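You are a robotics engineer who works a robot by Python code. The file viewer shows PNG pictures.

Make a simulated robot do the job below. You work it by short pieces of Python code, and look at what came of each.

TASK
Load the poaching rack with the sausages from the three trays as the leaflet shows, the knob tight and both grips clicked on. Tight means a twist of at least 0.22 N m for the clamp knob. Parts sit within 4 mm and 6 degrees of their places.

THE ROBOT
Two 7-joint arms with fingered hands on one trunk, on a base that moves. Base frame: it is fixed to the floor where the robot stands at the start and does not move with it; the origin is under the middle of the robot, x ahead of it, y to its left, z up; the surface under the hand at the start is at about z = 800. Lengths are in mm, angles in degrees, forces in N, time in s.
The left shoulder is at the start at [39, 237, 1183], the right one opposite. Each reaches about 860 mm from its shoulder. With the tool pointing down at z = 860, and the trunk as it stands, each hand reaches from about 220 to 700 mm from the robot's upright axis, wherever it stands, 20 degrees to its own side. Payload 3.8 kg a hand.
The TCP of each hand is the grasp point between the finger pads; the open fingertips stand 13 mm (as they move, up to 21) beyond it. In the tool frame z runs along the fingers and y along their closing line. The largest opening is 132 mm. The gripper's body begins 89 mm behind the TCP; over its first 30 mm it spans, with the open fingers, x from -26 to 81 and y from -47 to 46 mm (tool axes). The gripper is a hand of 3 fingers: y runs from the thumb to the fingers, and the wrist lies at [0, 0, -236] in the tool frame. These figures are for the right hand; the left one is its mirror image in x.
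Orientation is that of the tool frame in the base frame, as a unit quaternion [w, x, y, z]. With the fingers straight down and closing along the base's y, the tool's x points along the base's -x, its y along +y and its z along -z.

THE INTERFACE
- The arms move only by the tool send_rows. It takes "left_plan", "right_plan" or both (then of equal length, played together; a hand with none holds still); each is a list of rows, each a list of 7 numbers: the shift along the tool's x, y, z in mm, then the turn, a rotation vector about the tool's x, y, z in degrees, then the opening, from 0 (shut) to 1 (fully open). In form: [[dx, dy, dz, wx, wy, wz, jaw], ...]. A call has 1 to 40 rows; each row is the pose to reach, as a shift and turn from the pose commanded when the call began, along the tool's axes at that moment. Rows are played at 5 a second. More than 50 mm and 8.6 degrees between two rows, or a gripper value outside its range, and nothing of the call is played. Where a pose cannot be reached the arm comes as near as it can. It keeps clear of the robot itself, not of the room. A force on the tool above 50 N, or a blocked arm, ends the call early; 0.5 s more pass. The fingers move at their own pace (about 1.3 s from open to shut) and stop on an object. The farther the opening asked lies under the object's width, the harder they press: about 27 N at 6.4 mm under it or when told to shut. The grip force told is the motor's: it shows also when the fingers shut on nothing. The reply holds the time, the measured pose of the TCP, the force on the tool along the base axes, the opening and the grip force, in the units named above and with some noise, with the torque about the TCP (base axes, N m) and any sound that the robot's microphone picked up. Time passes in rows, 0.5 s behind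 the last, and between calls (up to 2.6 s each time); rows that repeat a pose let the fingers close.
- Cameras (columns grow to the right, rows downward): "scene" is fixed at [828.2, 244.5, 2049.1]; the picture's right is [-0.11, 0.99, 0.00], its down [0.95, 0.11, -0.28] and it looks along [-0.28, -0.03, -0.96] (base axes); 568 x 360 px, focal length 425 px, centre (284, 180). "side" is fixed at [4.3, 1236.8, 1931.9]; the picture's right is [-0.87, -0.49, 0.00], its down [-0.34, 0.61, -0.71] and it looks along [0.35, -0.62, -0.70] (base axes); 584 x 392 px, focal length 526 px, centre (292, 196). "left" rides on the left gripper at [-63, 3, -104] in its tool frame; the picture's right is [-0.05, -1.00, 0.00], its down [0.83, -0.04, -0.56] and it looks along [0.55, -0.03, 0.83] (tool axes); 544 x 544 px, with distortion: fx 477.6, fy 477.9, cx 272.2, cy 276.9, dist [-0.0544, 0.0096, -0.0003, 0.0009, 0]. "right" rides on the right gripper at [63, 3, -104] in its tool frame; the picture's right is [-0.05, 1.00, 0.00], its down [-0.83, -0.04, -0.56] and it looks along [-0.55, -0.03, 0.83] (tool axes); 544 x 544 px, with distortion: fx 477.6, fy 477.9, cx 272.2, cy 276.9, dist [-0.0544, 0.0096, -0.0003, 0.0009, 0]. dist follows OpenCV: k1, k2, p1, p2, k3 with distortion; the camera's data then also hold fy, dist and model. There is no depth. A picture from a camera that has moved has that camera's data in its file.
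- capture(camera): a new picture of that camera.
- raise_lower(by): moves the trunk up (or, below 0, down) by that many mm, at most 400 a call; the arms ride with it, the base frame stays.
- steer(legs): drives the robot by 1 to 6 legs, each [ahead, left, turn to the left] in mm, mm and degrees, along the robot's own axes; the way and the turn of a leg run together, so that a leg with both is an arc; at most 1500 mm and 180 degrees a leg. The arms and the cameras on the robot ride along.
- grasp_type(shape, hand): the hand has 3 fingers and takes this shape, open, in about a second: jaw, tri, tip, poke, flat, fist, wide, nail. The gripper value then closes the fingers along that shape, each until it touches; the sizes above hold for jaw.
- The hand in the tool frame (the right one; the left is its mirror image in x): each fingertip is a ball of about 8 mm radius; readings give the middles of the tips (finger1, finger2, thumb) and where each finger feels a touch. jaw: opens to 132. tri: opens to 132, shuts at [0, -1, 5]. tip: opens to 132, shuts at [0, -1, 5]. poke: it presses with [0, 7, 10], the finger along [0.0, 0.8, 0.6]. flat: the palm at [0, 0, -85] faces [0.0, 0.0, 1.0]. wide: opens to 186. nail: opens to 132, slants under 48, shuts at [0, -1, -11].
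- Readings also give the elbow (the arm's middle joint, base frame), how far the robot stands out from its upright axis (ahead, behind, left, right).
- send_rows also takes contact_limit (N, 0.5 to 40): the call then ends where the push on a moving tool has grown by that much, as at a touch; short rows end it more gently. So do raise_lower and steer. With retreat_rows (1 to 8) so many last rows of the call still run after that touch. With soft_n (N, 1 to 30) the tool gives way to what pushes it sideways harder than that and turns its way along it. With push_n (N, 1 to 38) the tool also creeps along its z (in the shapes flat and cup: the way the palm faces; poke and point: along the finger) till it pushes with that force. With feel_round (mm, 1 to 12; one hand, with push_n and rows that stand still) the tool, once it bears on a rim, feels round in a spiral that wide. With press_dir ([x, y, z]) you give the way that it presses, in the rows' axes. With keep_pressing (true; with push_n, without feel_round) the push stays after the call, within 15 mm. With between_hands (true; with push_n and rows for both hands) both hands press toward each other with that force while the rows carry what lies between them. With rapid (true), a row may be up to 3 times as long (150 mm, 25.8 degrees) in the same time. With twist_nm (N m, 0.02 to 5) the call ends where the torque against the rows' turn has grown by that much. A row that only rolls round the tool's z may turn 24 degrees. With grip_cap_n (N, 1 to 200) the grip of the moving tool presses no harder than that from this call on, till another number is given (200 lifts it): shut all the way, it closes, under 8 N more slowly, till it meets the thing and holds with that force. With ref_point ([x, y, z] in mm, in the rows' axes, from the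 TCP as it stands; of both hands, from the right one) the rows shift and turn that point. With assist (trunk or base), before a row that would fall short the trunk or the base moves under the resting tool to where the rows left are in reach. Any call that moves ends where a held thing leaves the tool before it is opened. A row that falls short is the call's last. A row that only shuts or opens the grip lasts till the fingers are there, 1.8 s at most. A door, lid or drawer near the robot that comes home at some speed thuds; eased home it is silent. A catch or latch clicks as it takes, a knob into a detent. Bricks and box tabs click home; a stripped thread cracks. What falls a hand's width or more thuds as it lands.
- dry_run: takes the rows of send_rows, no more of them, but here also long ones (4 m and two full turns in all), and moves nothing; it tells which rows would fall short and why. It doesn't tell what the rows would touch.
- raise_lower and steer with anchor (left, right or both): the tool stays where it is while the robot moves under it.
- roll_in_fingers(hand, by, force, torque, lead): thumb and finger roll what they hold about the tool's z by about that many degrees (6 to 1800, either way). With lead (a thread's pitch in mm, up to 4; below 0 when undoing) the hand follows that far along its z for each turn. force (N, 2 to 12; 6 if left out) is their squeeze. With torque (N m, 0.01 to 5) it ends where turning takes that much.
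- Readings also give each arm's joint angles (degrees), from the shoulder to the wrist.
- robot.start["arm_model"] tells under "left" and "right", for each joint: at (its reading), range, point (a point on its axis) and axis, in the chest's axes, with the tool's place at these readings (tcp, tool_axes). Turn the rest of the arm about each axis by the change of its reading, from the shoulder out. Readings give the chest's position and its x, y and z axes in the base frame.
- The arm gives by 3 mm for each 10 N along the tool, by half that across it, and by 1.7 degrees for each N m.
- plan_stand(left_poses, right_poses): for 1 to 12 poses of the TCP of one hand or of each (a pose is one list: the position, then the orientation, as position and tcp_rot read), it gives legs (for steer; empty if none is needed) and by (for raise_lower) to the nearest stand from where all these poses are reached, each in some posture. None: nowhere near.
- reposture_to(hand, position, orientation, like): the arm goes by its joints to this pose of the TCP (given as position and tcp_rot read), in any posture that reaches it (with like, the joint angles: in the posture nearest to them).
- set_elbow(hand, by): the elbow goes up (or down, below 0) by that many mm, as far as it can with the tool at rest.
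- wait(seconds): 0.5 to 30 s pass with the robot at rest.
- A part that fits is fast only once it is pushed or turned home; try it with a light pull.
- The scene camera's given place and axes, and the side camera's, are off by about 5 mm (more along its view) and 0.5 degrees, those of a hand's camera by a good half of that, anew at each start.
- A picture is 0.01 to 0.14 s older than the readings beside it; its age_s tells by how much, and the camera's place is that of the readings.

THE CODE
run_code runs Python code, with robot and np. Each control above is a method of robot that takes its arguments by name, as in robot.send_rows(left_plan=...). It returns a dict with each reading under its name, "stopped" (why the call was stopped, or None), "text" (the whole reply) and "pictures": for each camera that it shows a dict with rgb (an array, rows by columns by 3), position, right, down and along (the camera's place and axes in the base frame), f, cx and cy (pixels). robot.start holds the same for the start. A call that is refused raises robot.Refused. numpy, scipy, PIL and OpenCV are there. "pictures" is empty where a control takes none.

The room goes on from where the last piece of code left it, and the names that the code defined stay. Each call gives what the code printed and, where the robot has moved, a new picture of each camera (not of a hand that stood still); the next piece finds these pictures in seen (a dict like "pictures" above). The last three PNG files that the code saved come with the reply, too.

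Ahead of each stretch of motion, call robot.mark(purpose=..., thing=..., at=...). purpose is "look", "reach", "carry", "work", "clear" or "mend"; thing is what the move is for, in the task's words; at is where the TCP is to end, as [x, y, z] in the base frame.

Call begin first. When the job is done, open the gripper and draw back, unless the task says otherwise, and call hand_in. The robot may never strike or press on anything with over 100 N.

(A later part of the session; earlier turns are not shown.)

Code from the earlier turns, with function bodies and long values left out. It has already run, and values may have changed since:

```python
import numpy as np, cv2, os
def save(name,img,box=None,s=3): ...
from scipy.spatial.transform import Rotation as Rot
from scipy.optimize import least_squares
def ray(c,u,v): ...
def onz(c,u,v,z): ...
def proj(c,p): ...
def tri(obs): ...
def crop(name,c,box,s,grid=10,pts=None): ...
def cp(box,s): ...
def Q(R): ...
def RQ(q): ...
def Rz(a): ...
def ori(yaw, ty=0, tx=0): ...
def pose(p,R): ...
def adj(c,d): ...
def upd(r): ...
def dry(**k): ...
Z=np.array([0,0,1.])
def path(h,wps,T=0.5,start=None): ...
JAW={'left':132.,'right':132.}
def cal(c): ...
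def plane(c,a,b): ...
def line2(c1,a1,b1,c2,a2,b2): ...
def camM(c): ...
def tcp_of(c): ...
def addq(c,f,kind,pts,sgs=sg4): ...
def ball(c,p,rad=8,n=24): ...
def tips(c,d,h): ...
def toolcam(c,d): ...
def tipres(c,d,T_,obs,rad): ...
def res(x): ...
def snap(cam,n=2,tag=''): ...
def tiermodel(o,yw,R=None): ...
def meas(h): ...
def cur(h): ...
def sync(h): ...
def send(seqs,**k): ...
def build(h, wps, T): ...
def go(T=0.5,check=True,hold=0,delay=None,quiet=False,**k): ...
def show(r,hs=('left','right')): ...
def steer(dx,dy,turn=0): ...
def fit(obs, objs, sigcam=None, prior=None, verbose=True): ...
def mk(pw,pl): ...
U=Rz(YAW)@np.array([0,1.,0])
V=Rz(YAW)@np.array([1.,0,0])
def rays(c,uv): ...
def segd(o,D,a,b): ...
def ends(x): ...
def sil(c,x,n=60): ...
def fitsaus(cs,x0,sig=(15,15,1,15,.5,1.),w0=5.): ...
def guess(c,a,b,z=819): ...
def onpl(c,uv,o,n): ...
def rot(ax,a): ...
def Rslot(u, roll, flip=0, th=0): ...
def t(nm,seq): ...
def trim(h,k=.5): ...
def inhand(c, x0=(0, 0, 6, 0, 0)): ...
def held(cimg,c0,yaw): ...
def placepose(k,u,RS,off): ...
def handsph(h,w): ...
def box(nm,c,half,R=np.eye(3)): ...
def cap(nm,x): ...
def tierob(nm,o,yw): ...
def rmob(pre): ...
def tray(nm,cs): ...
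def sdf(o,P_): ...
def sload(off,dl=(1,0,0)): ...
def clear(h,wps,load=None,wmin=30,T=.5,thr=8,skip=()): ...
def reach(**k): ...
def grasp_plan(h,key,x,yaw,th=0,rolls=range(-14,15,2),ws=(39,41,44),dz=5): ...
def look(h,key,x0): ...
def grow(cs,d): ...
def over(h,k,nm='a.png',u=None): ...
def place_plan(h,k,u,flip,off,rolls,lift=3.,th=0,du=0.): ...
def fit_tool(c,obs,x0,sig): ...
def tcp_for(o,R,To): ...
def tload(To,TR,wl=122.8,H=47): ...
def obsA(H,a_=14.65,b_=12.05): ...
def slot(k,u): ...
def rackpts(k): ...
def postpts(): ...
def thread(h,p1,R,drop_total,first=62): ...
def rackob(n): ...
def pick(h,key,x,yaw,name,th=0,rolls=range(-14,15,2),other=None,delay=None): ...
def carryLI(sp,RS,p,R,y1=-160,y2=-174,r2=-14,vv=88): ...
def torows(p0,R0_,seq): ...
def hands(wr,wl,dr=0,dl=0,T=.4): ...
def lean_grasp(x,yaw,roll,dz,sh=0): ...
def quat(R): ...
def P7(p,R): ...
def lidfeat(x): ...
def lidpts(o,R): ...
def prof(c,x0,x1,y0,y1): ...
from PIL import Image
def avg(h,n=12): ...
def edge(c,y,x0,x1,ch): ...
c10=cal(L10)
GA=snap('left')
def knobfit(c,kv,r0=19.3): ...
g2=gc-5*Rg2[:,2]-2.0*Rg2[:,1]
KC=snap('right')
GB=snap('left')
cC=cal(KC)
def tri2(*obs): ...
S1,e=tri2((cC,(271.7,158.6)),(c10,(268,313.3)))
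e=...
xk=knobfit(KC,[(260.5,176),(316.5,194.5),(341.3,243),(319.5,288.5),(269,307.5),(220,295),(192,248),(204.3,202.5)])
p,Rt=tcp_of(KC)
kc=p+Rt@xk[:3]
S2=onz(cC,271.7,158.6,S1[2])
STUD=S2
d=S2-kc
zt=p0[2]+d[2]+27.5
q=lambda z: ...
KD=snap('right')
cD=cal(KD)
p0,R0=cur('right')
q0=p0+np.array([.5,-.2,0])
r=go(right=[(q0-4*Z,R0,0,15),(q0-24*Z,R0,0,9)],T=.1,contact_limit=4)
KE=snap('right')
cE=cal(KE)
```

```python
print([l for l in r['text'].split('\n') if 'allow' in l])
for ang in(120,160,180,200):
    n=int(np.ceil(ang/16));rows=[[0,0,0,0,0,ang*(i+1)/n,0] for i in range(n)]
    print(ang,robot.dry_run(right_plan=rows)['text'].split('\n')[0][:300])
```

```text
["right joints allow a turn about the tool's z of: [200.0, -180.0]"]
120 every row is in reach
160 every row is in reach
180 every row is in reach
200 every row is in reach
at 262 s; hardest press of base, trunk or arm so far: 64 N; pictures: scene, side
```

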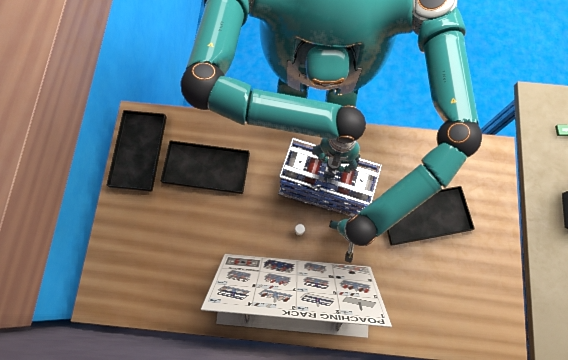

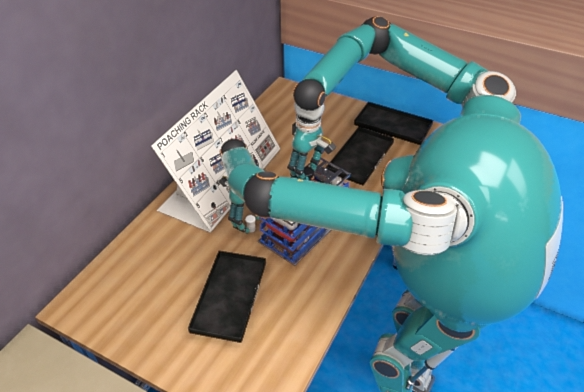

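```python
robot.mark(purpose='work',thing='clamp knob',at=[STUD[0],STUD[1],1003.])
rows=[[0,0,0,0,0,0,0]]*2+[[0,0,0,0,0,a_,0] for a_ in(6,18,33,48,63,78,93,108,123,138,147,150,150,150)]
r=upd(robot.send_rows(right_plan=rows,push_n=4,twist_nm=.15,ref_point=[-1.4,-.8,0]));sync('right');print(r['text'])
KF=snap('right');cF=cal(KF);crop('a.png',KF,(0,0,544,400),2,10,proj(cF,lidpts(np.r_[468.6,327.2,949.8],Rz(-11.1))))
```

```text
clock: 265.7
left_position: [600.6, 409.2, 832.5]
left_tcp_rot: [-0.087, 0.088, 0.992, 0.009]
left_contact_force: [0.6, -0.4, 0.1]
left_mean force: [-0.08, -0.09, 0.0]
left_moment: [0.0, 0.02, -0.02]
left_width: 41.7
left_gripper_force: 0.0
left_shape: jaw
left_fingertips: [[-12.4, 28.4, 5.4], [11.7, 30.1, 7.0], [0.2, -29.9, 3.7]]
left_joint angles: [94.1, 36.8, -95.1, 66.1, -74.7, 76.5, -54.9]
left_elbow: [430.4, 581.9, 1171.1]
right_position: [470.8, 329.2, 1007.9]
right_tcp_rot: [0.0, 0.986, 0.166, 0.0]
right_contact_force: [0.3, -1.4, 4.2]
right_mean force: [0.34, -1.94, 3.57]
right_moment: [-0.04, -0.02, 0.02]
right_width: 29.5
right_gripper_force: 12.0
right_shape: tip
right_fingertips: [[12.2, 19.7, 5.2], [-13.0, 20.8, 3.8], [-0.6, -24.6, 3.9]]
right_touch: [[9.1, 14.8, 5.3], [-9.4, 16.3, 4.6], [0.3, -19.6, 4.3]]
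right_joint angles: [119.5, 31.7, -89.9, 96.1, 110.5, -76.1, 156.1]
right_elbow: [417.0, 40.7, 1307.3]
right joints allow a turn about the tool's z of: [50.0, -330.0]
trunk travel left (down, up): [-469.0, 13.0]
robot x, y, heading: [74.2, 279.8, 0.1]
stands out: [632.0, 280.0, 386.0, 313.0]
chest position: [72.1, 277.7, 1173.8]
chest axes: [[0.9829, 0.0009, -0.1843], [-0.0009, 1.0, 0.0002], [0.1843, -0.0001, 0.9829]]
hardest press of base, trunk or arm so far: 64 N
stops so far: 1
at 266 s; hardest press of base, trunk or arm so far: 64 N; pictures: scene, right, side, a.png
```

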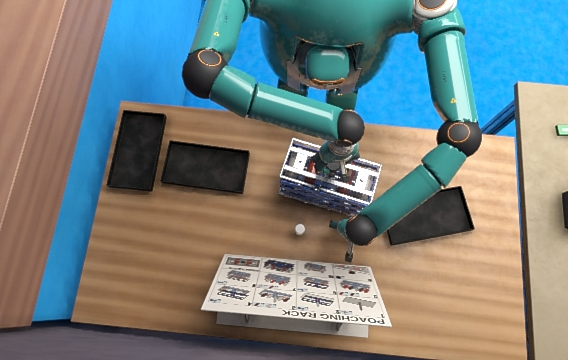

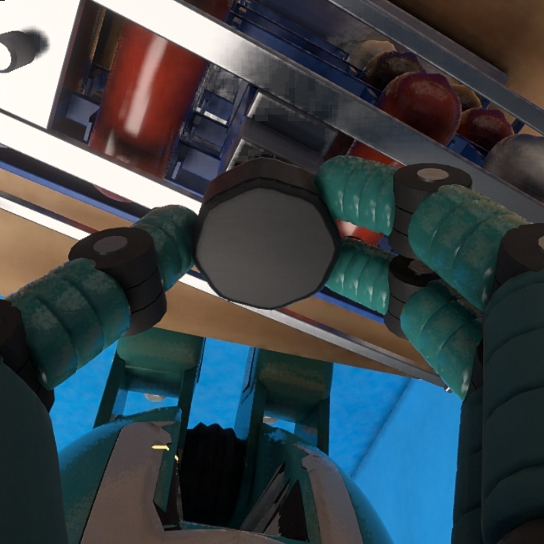

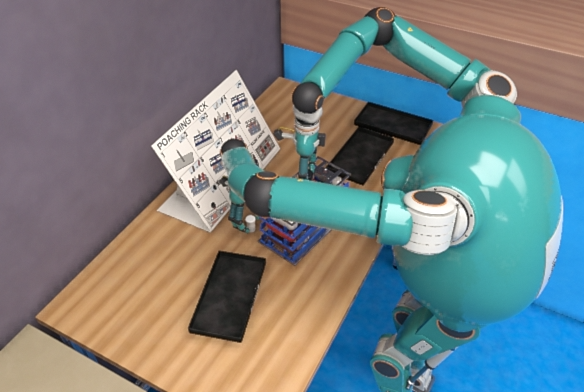

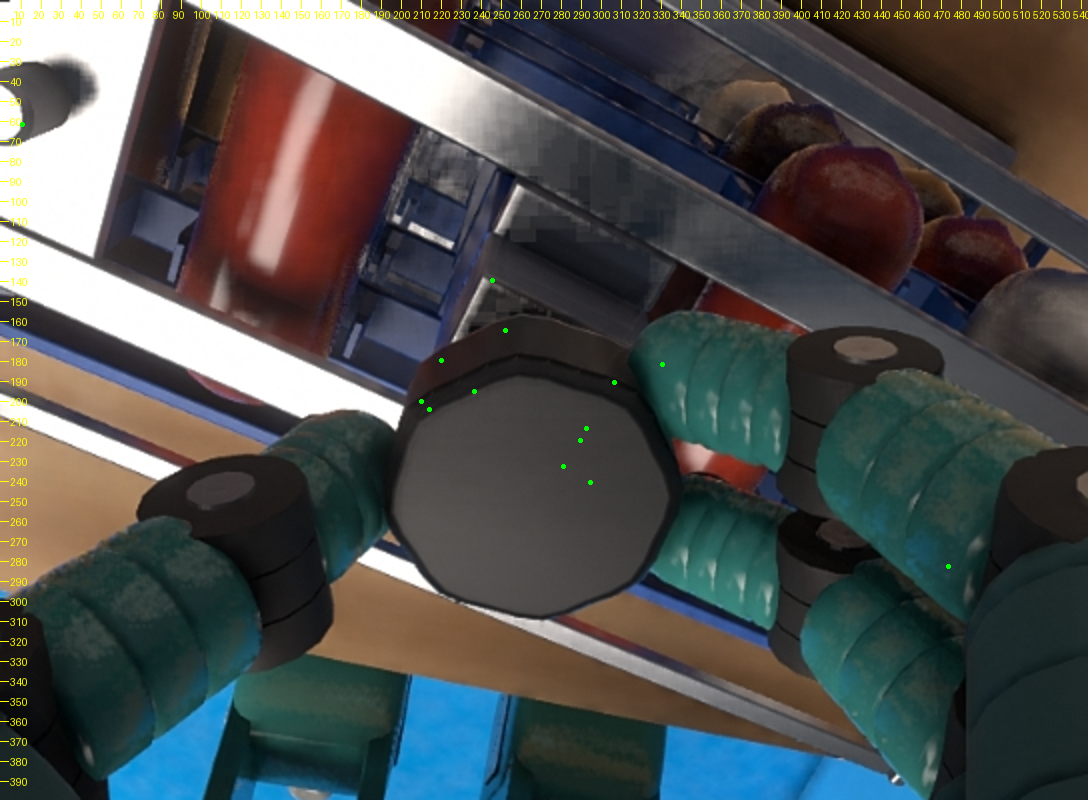

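```python
r=upd(robot.roll_in_fingers(hand='right',by=1800,force=8,torque=.3,lead=1.25));sync('right');print(r['text'])
KG=snap('right');cG_=cal(KG);crop('a.png',KG,(0,0,544,400),2,10,proj(cG_,lidpts(np.r_[468.6,327.2,949.8],Rz(-11.1))))
```

```text
clock: 325.5
left_position: [600.6, 409.5, 832.5]
left_tcp_rot: [-0.086, 0.088, 0.992, 0.009]
left_contact_force: [-0.6, 0.2, 0.7]
left_mean force: [0.01, 0.06, -0.03]
left_moment: [-0.01, 0.0, -0.03]
left_width: 41.7
left_gripper_force: 0.0
left_shape: jaw
left_fingertips: [[-12.4, 28.4, 5.4], [11.7, 30.1, 7.0], [0.2, -29.9, 3.7]]
left_joint angles: [94.1, 36.7, -95.1, 66.1, -74.7, 76.5, -54.9]
left_elbow: [430.4, 581.9, 1171.1]
right_position: [469.0, 328.8, 1004.3]
right_tcp_rot: [0.005, 0.995, -0.096, 0.0]
right_contact_force: [0.4, 0.6, 0.0]
right_mean force: [0.02, -0.35, 0.25]
right_moment: [0.01, -0.01, -0.03]
right_width: 41.7
right_gripper_force: 0.0
right_shape: tip
right_fingertips: [[11.8, 27.4, 4.7], [-12.2, 28.0, 5.0], [0.3, -29.5, 3.8]]
right_joint angles: [140.1, 25.8, -116.7, 95.6, 135.4, -55.7, 172.1]
right_elbow: [367.2, 93.5, 1392.9]
trunk travel left (down, up): [-469.0, 13.0]
robot x, y, heading: [74.2, 279.8, 0.1]
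stands out: [632.0, 280.0, 386.0, 300.0]
chest position: [72.0, 278.0, 1173.9]
chest axes: [[0.9829, 0.0009, -0.1839], [-0.0009, 1.0, 0.0], [0.1839, 0.0002, 0.9829]]
hardest press of base, trunk or arm so far: 64 N
stops so far: 1
fingers rolled: 930.0
strokes: 6
at 326 s; hardest press of base, trunk or arm so far: 64 N; pictures: scene, right, side, a.png
```

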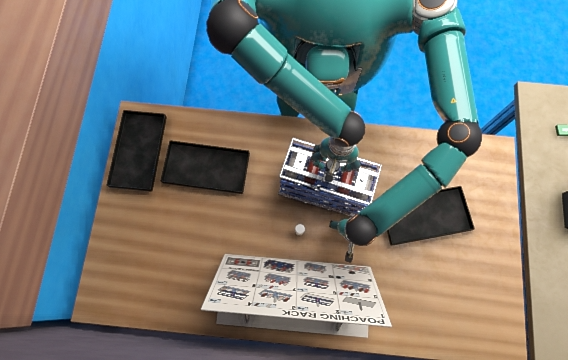

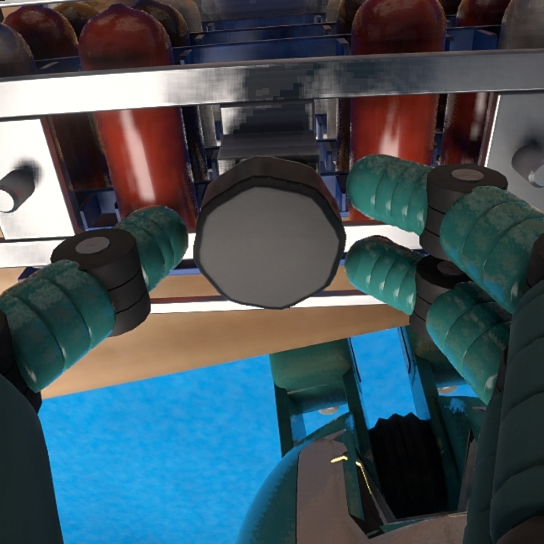

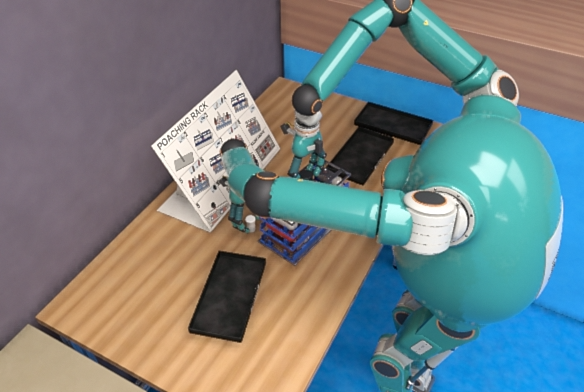

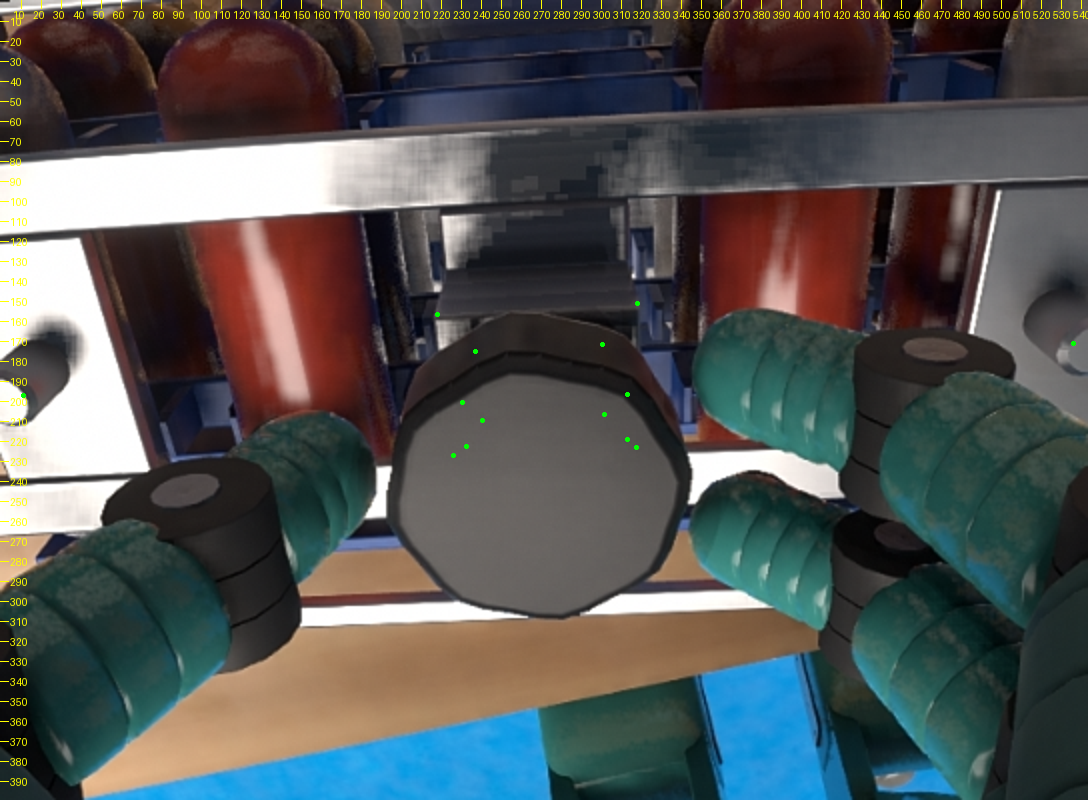

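```python
j=52/132
angs=[-6,-22,-44,-66,-88,-110,-132,-154,-176,-196,-208,-210]
rows=[[0,0,0,0,0,0,j]]+[[0,0,0,0,0,a_,j] for a_ in angs]
print(robot.dry_run(right_plan=rows)['text'].split('\n')[0])
r=upd(robot.send_rows(right_plan=rows,ref_point=[-1.2,-.3,0]));sync('right');show(r,['right']);JAW['right']=52
KH=snap('right');cH=cal(KH);crop('a.png',KH,(120,100,420,350),3.5,10,proj(cH,lidpts(np.r_[468.6,327.2,949.8],Rz(-11.1))))
print(r['right_fingertips'],[l for l in r['text'].split('\n') if 'allow' in l])
```

```text
every row is in reach
t 328.7 stopped: None
right [466.9, 329.6, 1002.9] F [0.1, 0.6, -0.3] M [0.01, 0.02, 0.01] w 52.6 g 0.1 q [116.0, 31.0, -86.0, 97.0, 108.0, -79.0, -22.0] elb [424.0, 38.0, 1289.0]
[[12.0, 33.4, 4.1], [-11.6, 34.0, 4.8], [-0.1, -34.7, 3.1]] ["right joints allow a turn about the tool's z of: [230.0, -150.0]"]
at 329 s; hardest press of base, trunk or arm so far: 64 N; pictures: scene, right, side, a.png
```

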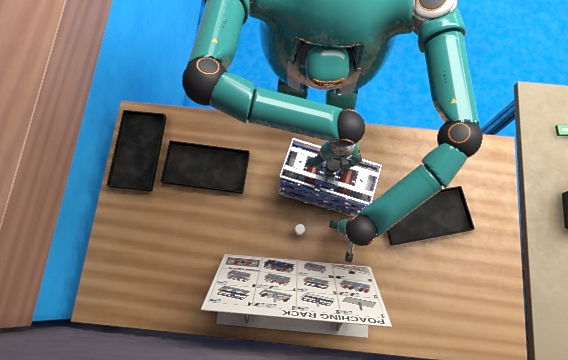

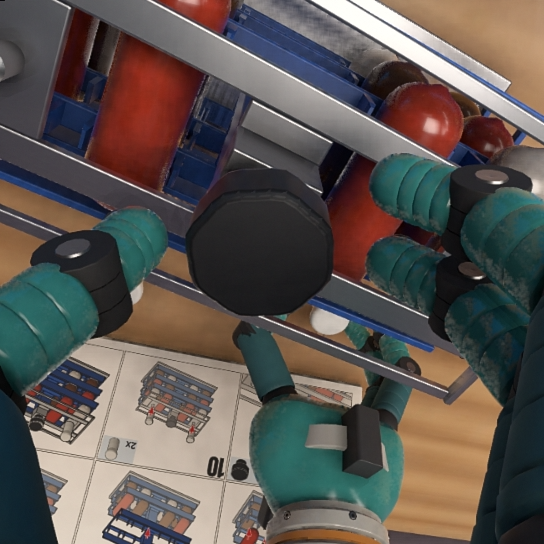

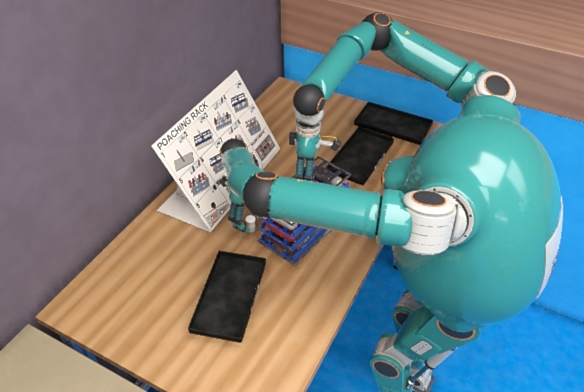

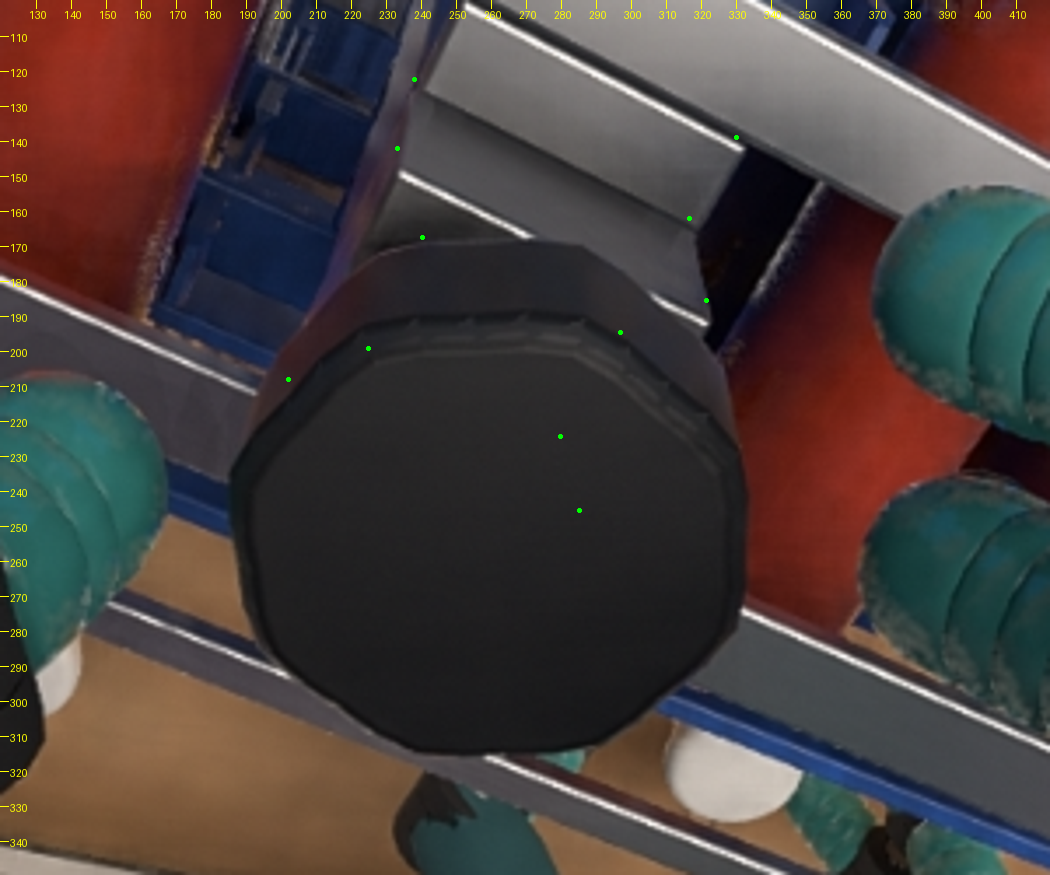

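```python
x2=knobfit(KH,[(286,190.5),(330,228),(331.5,277),(290,312.5),(236,313.5),(193,281),(185.3,235),(222,192)])
d=x2[:3]-np.array([-1.4,-.5,-.1]);print(d)
r=upd(robot.send_rows(right_plan=[[d[0]*.6,d[1]*.6,d[2]*.6,0,0,0,47/132],[d[0],d[1],d[2],0,0,0,42/132]]));sync('right');show(r,['right'])
r=upd(robot.roll_in_fingers(hand='right',by=900,force=8,torque=.3,lead=1.25));sync('right');print(r['stopped']);print(r['text'][r['text'].find('right_position'):])
KI=snap('right')
```

```text
[-2.61 -2.27 -3.57 22.67 -0.51  0.32] 2.1
[-1.21207473 -1.76652664 -3.4702163 ]
t 329.5 stopped: None
right [469.9, 328.3, 1007.3] F [0.3, 0.5, 1.1] M [-0.02, -0.02, 0.01] w 43.7 g 0.2 q [117.0, 32.0, -86.0, 96.0, 108.0, -80.0, -22.0] elb [424.0, 38.0, 1291.0]
the twist at the wrist rose to the torque asked for
right_position: [471.8, 331.9, 1003.4]
right_tcp_rot: [-0.006, 0.414, 0.91, 0.002]
right_contact_force: [-0.7, -1.0, -0.6]
right_mean force: [0.1, -0.31, 0.18]
right_moment: [-0.04, 0.0, 0.03]
right_width: 41.4
right_gripper_force: 0.2
right_shape: tip
right_fingertips: [[12.3, 27.4, 6.0], [-12.2, 28.8, 5.2], [-0.2, -29.9, 3.9]]
right_touch: [-, -, [0.5, -22.3, 3.7]]
right_joint angles: [111.2, 30.6, -79.8, 95.4, 103.1, -84.1, 46.2]
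right_elbow: [431.1, 36.7, 1261.4]
trunk travel left (down, up): [-468.0, 14.0]
robot x, y, heading: [74.2, 279.8, 0.1]
stands out: [632.0, 280.0, 387.0, 317.0]
chest position: [71.5, 277.3, 1172.4]
chest axes: [[0.982, 0.0009, -0.1887], [-0.0009, 1.0, 0.0001], [0.1887, 0.0001, 0.982]]
hardest press of base, trunk or arm so far: 64 N
stops so far: 1
fingers rolled: 606.0
strokes: 8
stopped: the twist at the wrist rose to the torque asked for
at 396 s; hardest press of base, trunk or arm so far: 64 N; pictures: scene, right, side
```

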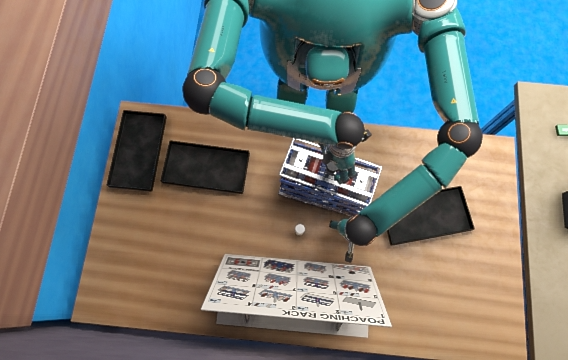

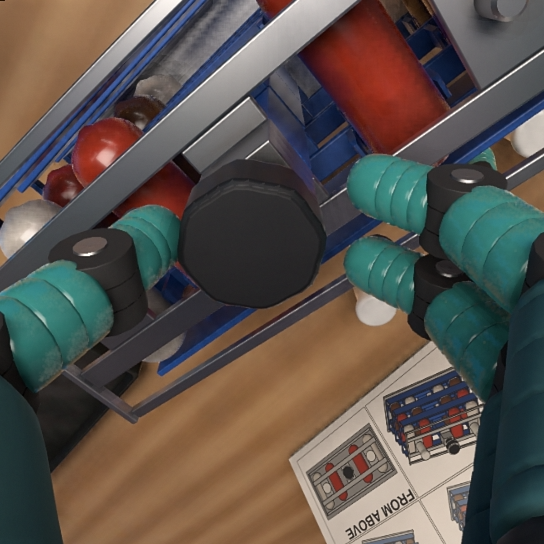

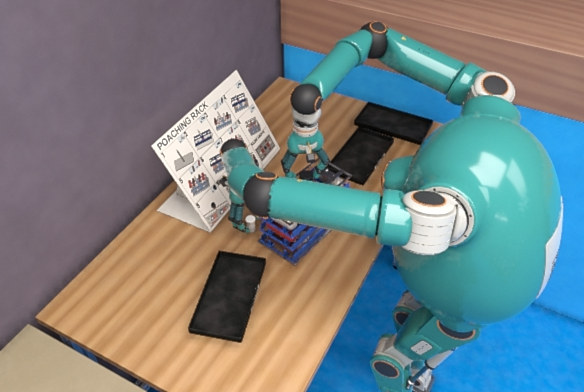

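```python
cI=cal(KI);crop('a.png',KI,(150,130,370,330),5,10)
crop('b.png',KI,(0,0,544,440),2,20,proj(cI,lidpts(np.r_[468.6,327.2,949.8],Rz(-11.1))))
```

```text
at 396 s; hardest press of base, trunk or arm so far: 64 N; pictures: a.png, b.png
```

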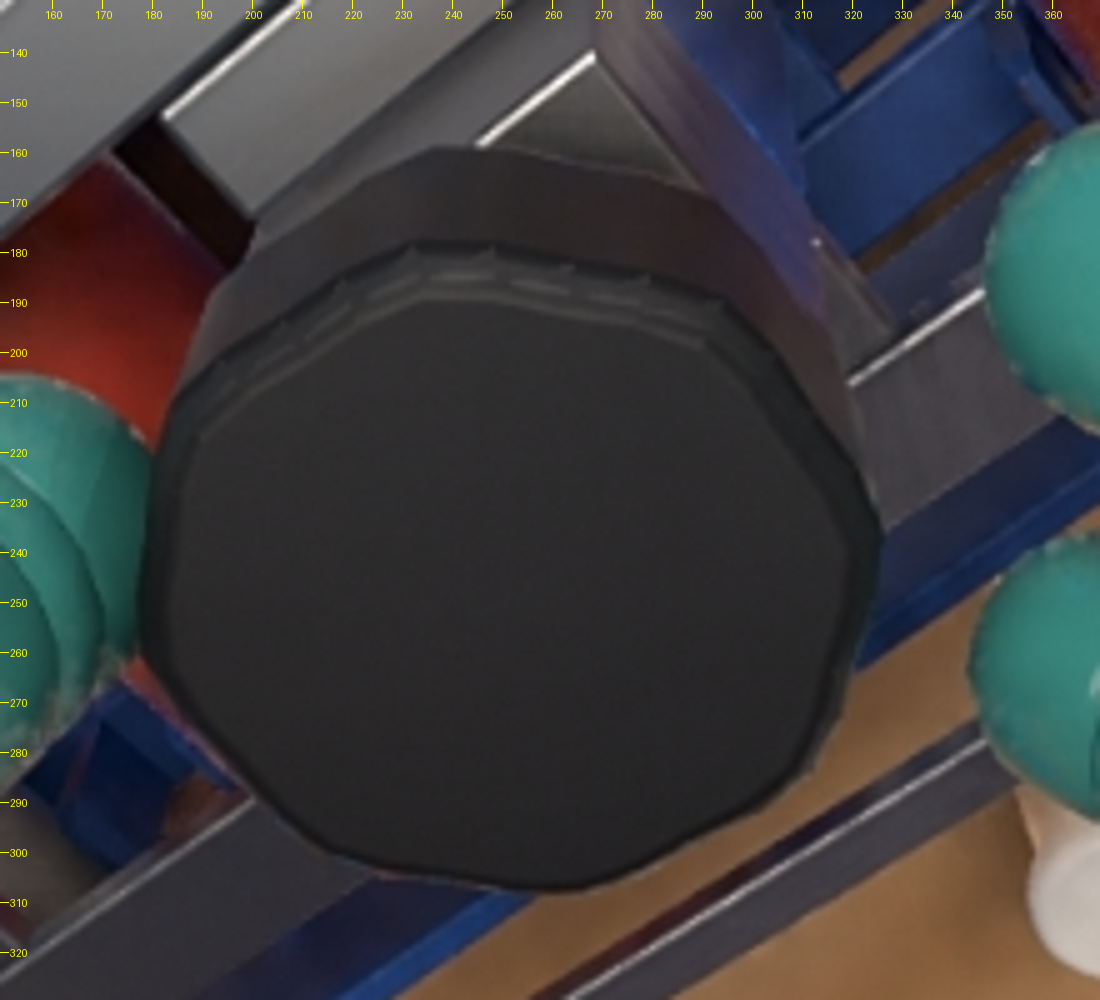

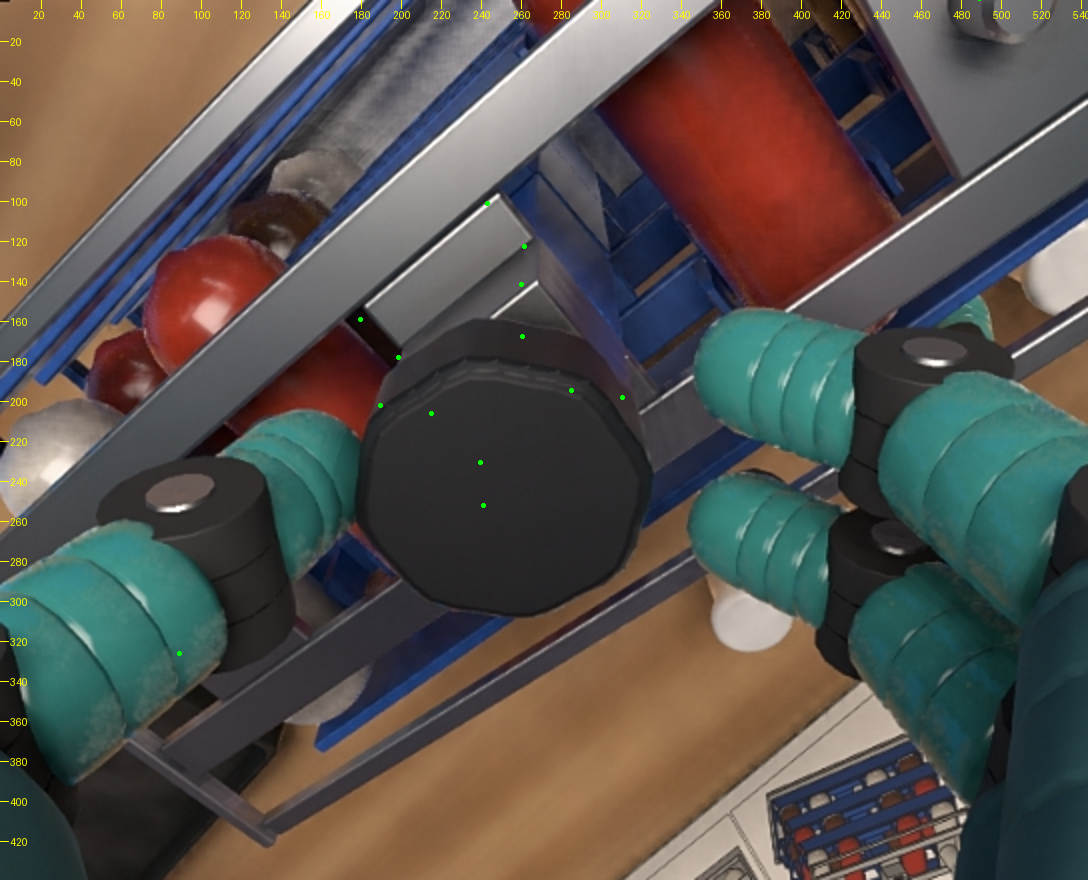

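```python
x3=knobfit(KI,[(238,177.5),(296,191),(326,237),(311,284),(262,308),(212,299),(177,257),(185,208)])
d=x3[:3]-np.array([-1.6,-.6,-.1]);d[2]=0;print(d)
r=upd(robot.send_rows(right_plan=[[d[0]*.6,d[1]*.6,0,0,0,0,42/132],[d[0],d[1],0,0,0,0,42/132],[d[0],d[1],0,0,0,0,42/132],[d[0],d[1],0,0,0,0,0],[d[0],d[1],0,0,0,0,0],[d[0],d[1],0,0,0,0,0]],grip_cap_n=20));sync('right');show(r,['right']);JAW['right']=0
KJ=snap('right');m0=np.array(r['right_moment']);print(m0)
```

```text
[-1.53 -4.37 -0.94 -5.85  0.55 -0.39] 1.8
[ 0.07252986 -3.77078893  0.        ]
t 398.0 stopped: None
right [468.1, 329.7, 1003.9] F [0.2, 0.0, -0.2] M [-0.01, -0.02, 0.04] w 29.2 g 14.1 q [111.0, 31.0, -80.0, 96.0, 103.0, -84.0, 47.0] elb [430.0, 36.0, 1261.0]
   left_mean force : [-0.29, 0.2, 0.2]
   right_mean force : [-0.08, -0.07, 0.08]
   right_touch : [[8.7, 13.7, 5.4], [-8.6, 16.1, 5.4], [0.6, -19.5, 4.1]]
[-0.01 -0.02  0.04]
at 398 s; hardest press of base, trunk or arm so far: 64 N; pictures: scene, right, side
```

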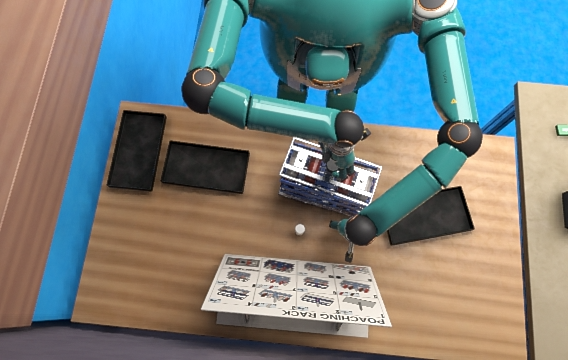

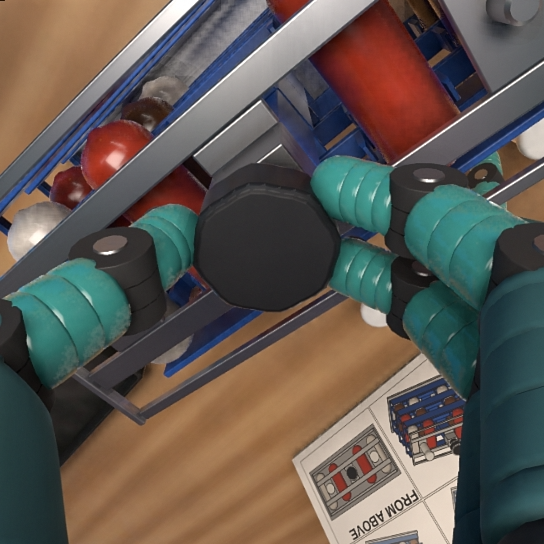

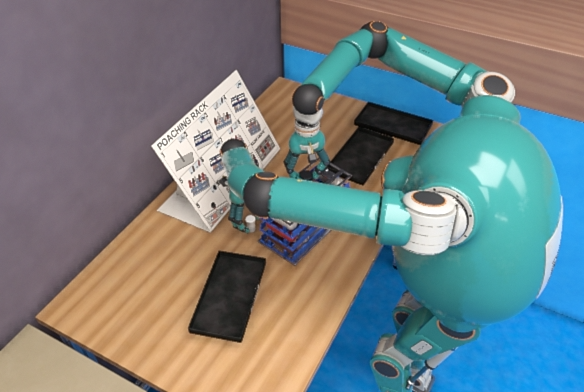

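```python
rows=[[0,0,0,0,0,1.0*(i+1),0] for i in range(30)]
R_0=meas('right')[1]
r=upd(robot.send_rows(right_plan=rows,twist_nm=.28,ref_point=[-1.2,-.6,0]));sync('right');show(r,['right'])
print('turned',np.degrees(Rot.from_matrix(R_0.T@meas('right')[1]).as_rotvec()).round(1));print([l for l in r['text'].split('\n') if 'sound' in l or 'hear' in l or 'twist' in l or 'torque' in l])
KK=snap('right')
im=np.concatenate([c['rgb'][0:440,:] for c in(KJ,KK)],1);Image.fromarray(im).resize((1523,616),Image.BICUBIC).save('a.png')
```

```text
t 400.3 stopped: stopped in row 6 (right hand): the torque grew by the amount asked; the commanded pose is now the measured one
right [468.1, 329.7, 1003.8] F [-0.8, 0.3, 1.0] M [0.02, 0.01, 0.25] w 29.0 g 19.7 q [111.0, 31.0, -80.0, 97.0, 103.0, -84.0, 51.0] elb [430.0, 33.0, 1263.0]
   right_touch : [[7.7, 15.1, 4.8], [-9.3, 16.0, 5.3], [0.0, -18.3, 4.4]]
   stopped in row 6 (right hand) : the torque grew by the amount asked; the commanded pose is now the measured one
turned [-0.2 -0.1  4.3]
['stopped in row 6 (right hand): the torque grew by the amount asked; the commanded pose is now the measured one']
at 400 s; hardest press of base, trunk or arm so far: 64 N; pictures: scene, right, side, a.png
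```

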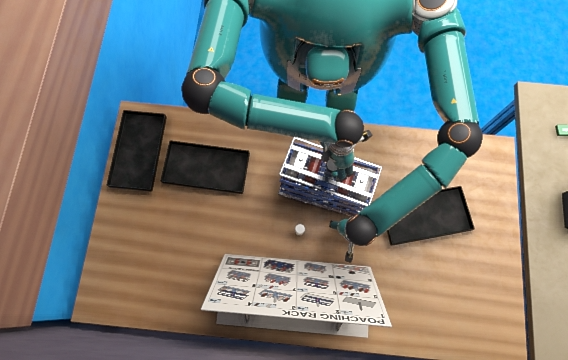

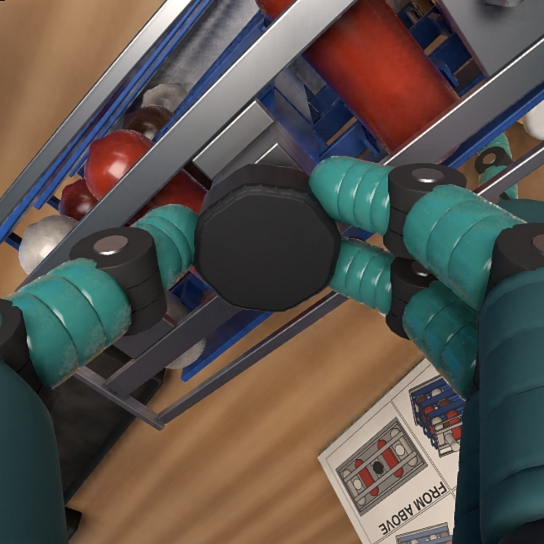

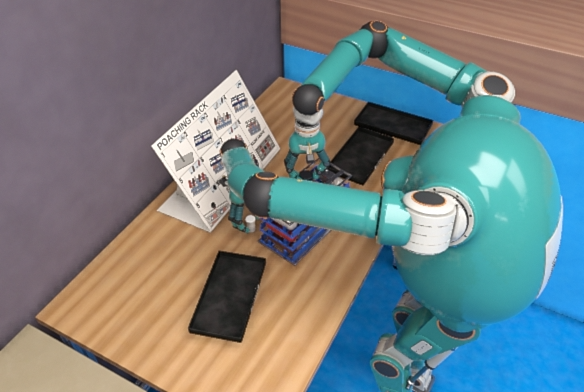

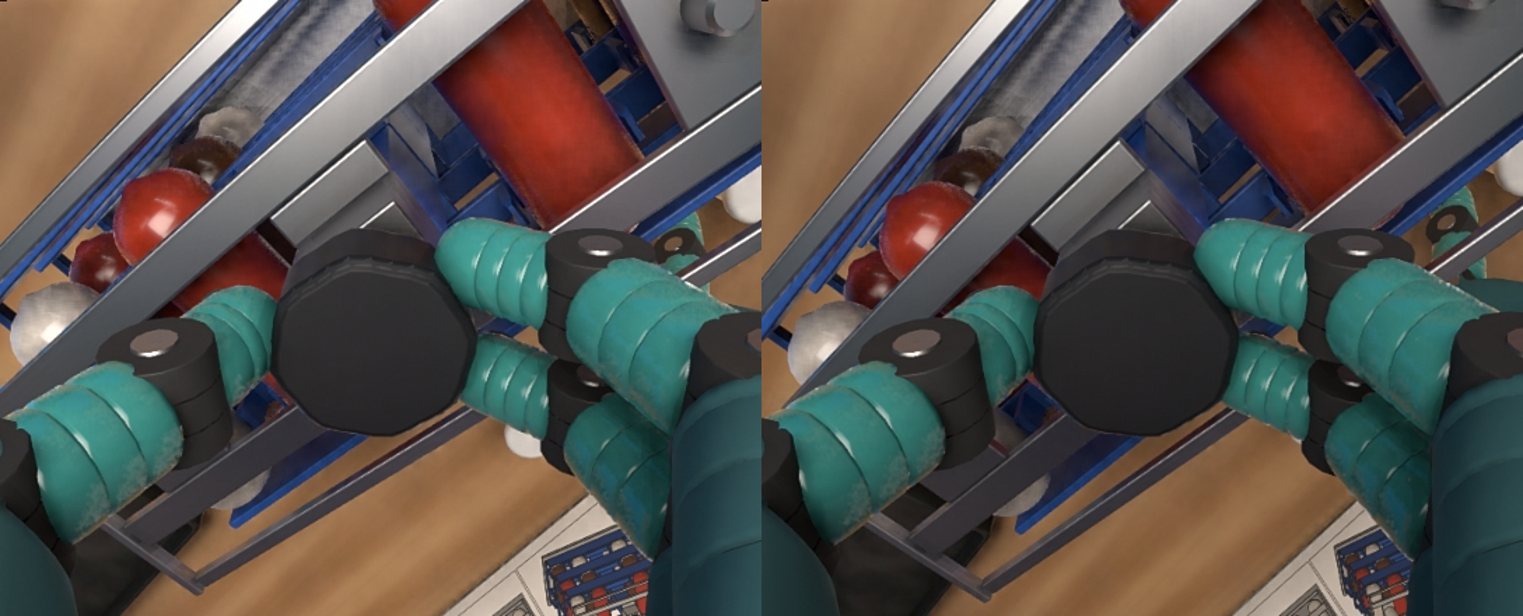

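```python
JAW['right']=29;trim('left',.5)
robot.mark(purpose='reach',thing='white grip',at=g2.tolist())
r=go(right=[('grip',55,2)],left=[('grip',0,2)],T=.1,grip_cap_n=27,hold=1)
GC=snap('left');print(r['left_fingertips']);crop('a.png',GC,(180,130,380,345),5,10)
```

```text
rows 3
t 402.2 stopped: None
left [600.6, 409.5, 832.4] F [0.0, -0.1, 0.3] M [-0.03, 0.0, 0.01] w 12.8 g 19.0 q [94.0, 37.0, -95.0, 67.0, -75.0, 77.0, -55.0] elb [433.0, 586.0, 1169.0]
right [468.2, 329.6, 1003.9] F [-0.6, 0.2, -0.7] M [-0.06, -0.01, -0.01] w 54.2 g 0.0 q [111.0, 31.0, -80.0, 96.0, 103.0, -84.0, 52.0] elb [430.0, 33.0, 1263.0]
   left_mean force : [-0.19, -0.18, 0.18]
   left_touch : [[-7.6, 9.6, 6.1], [6.8, 8.8, 3.8], [-0.4, -9.3, 4.4]]
   right_mean force : [-0.07, 0.17, 0.01]
  err left [-0.3  0.7 -0.4]
  err right [ 0.1 -0.1  0.1]
[[-12.0, 14.1, 5.8], [11.9, 12.3, 4.7], [0.2, -14.8, 2.8]]
at 402 s; hardest press of base, trunk or arm so far: 64 N; pictures: scene, right, left, side, a.png
```

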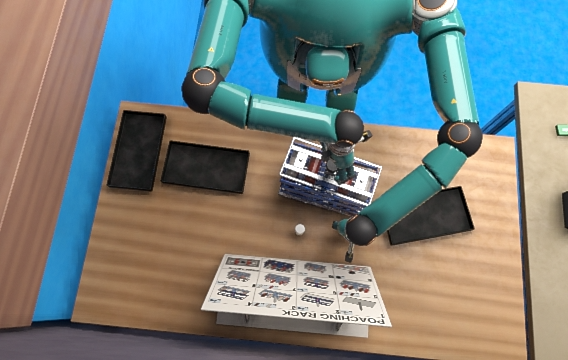

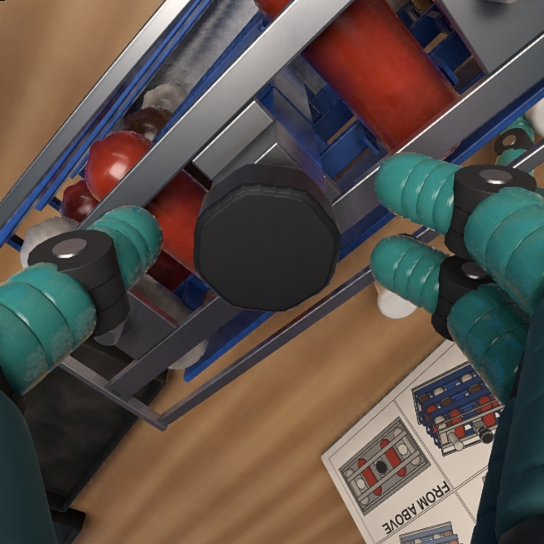

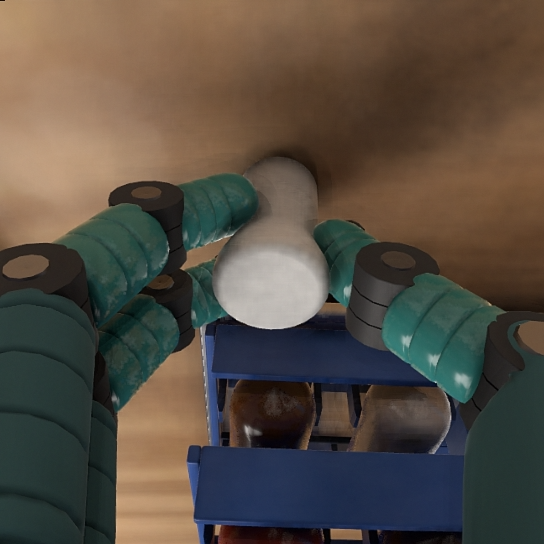

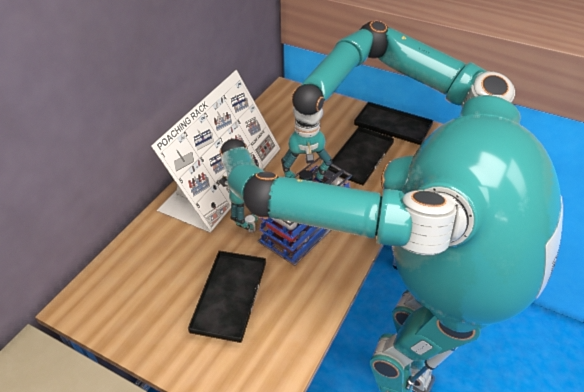

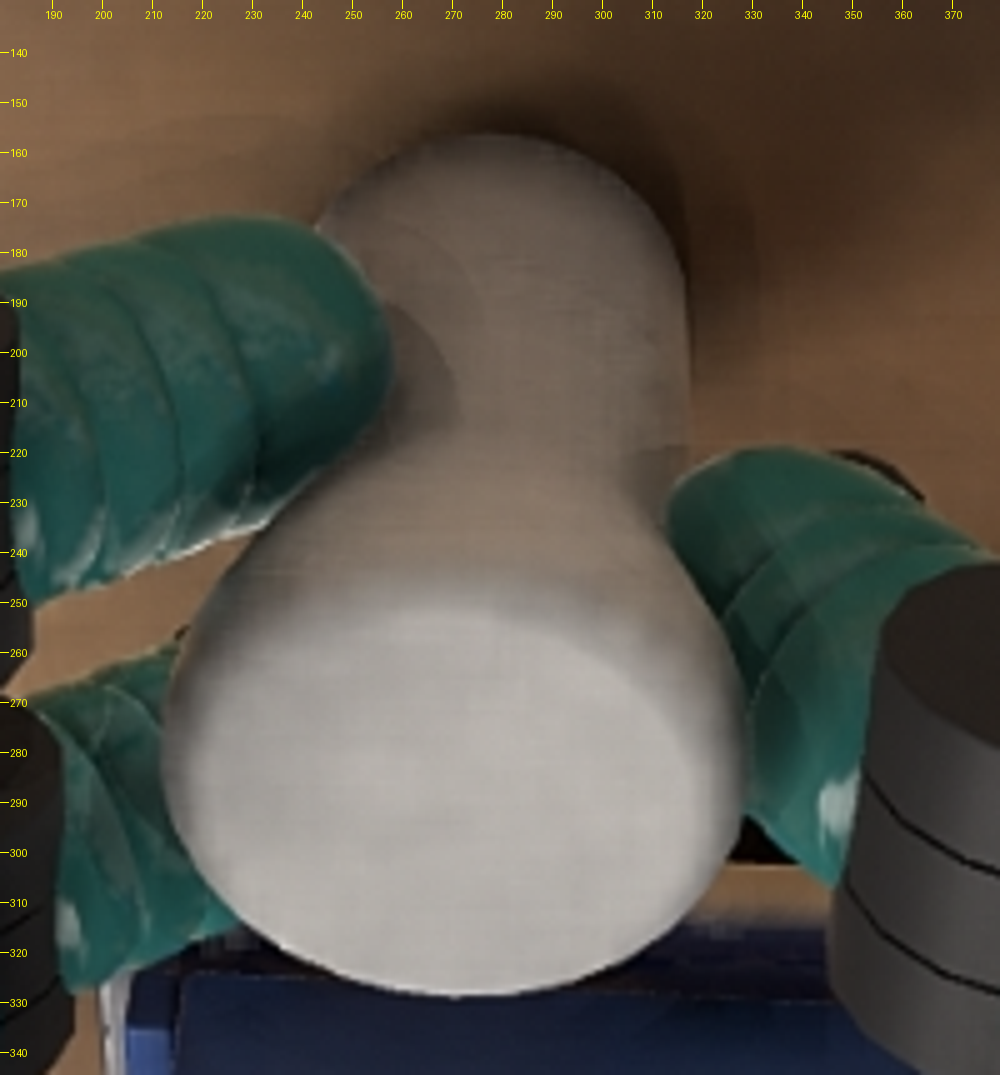

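```python
from scipy.ndimage import map_coordinates,gaussian_filter
def torus_sup(cc,o,R,Rm,rm,h,dirs):
    th=np.radians(np.arange(0,360,3));ph=np.radians(np.arange(0,360,20));T_,P_=np.meshgrid(th,ph)
    L_=np.c_[((Rm+rm*np.cos(P_))*np.cos(T_)).ravel(),((Rm+rm*np.cos(P_))*np.sin(T_)).ravel(),(h+rm*np.sin(P_)).ravel()]
    uv=proj(cc,o+L_@R.T);D=uv@dirs.T;return D.max(0),uv[D.argmax(0)]
def dirs_(angs): a_=np.radians(angs);return np.c_[np.cos(a_),np.sin(a_)]
GP=dict(cR=11.3,cr=2.8,ch=40.3,fR=11.0,fr=1.2,fh=1.2)
def gedges(c,o,R,ca,fa,w=6,G=GP):
    cc=cal(c);I=gaussian_filter(c['rgb'].astype(float),(.6,.6,0));out=[]
    for part,angs in(('c',ca),('f',fa)):
        D=dirs_(angs);s_,uv=torus_sup(cc,o,R,G[part+'R'],G[part+'r'],G[part+'h'],D)
        for d_,q_,a_ in zip(D,uv,angs):
            t=np.arange(-w,w+.01,.25);pp=q_+t[:,None]*d_;A=np.stack([map_coordinates(I[...,k],[pp[:,1],pp[:,0]],order=1) for k in range(3)],1)
            g_=-np.gradient(A[:,2]);i=g_.argmax()
            if g_[i]>.7 and 0<i<len(t)-1: out.append((part,a_,pp[i]@d_,pp[i]))
    return out
def gres(c,o,R,E,G=GP):
    cc=cal(c);res=[]
    for part in'cf':
        e=[x for x in E if x[0]==part]
        if e: res.append(torus_sup(cc,o,R,G[part+'R'],G[part+'r'],G[part+'h'],dirs_([x[1] for x in e]))[0]-[x[2] for x in e])
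    return np.concatenate(res)
CA=np.arange(-20,201,10);FA=np.arange(-165,-14,10)
o=np.array([600.5,410.3,801.]);x=np.array([600.5,410.3,801,11.3,40.3,11.0,0,0,0])
for it in range(3):
    G=dict(GP,cR=x[3],ch=x[4],fR=x[5]);EA=gedges(GA,x[:3],np.eye(3),CA,FA,6,G);EB=gedges(GB,x[:3]+x[6:],np.eye(3),CA,FA,7,G)
    def f(x):
        G=dict(GP,cR=x[3],ch=x[4],fR=x[5]);return np.r_[gres(GA,x[:3],np.eye(3),EA,G),gres(GB,x[:3]+x[6:],np.eye(3),EB,G),(x[2]-801)/.7,x[6:]/.7]
    s=least_squares(f,x,loss='soft_l1',diff_step=None,x_scale=1,jac='3-point');x=s.x;print(x.round(2),len(EA),len(EB),np.median(np.abs(s.fun)).round(2))
GP.update(cR=x[3],ch=x[4],fR=x[5]);oG=x[:3]+x[6:]
crop('a.png',GB,(180,130,380,345),5,10,np.array([e[3] for e in EB]))
```

```text
[601.11 410.21 801.09  11.07  44.03  10.56   1.3   -0.46   0.47] 39 34 0.3
[601.05 410.22 801.14  11.12  43.87  10.64   1.57  -0.47   0.74] 39 39 0.25
[601.07 410.23 801.14  11.12  43.9   10.64   1.54  -0.47   0.73] 39 39 0.26
at 402 s; hardest press of base, trunk or arm so far: 64 N; pictures: a.png
```

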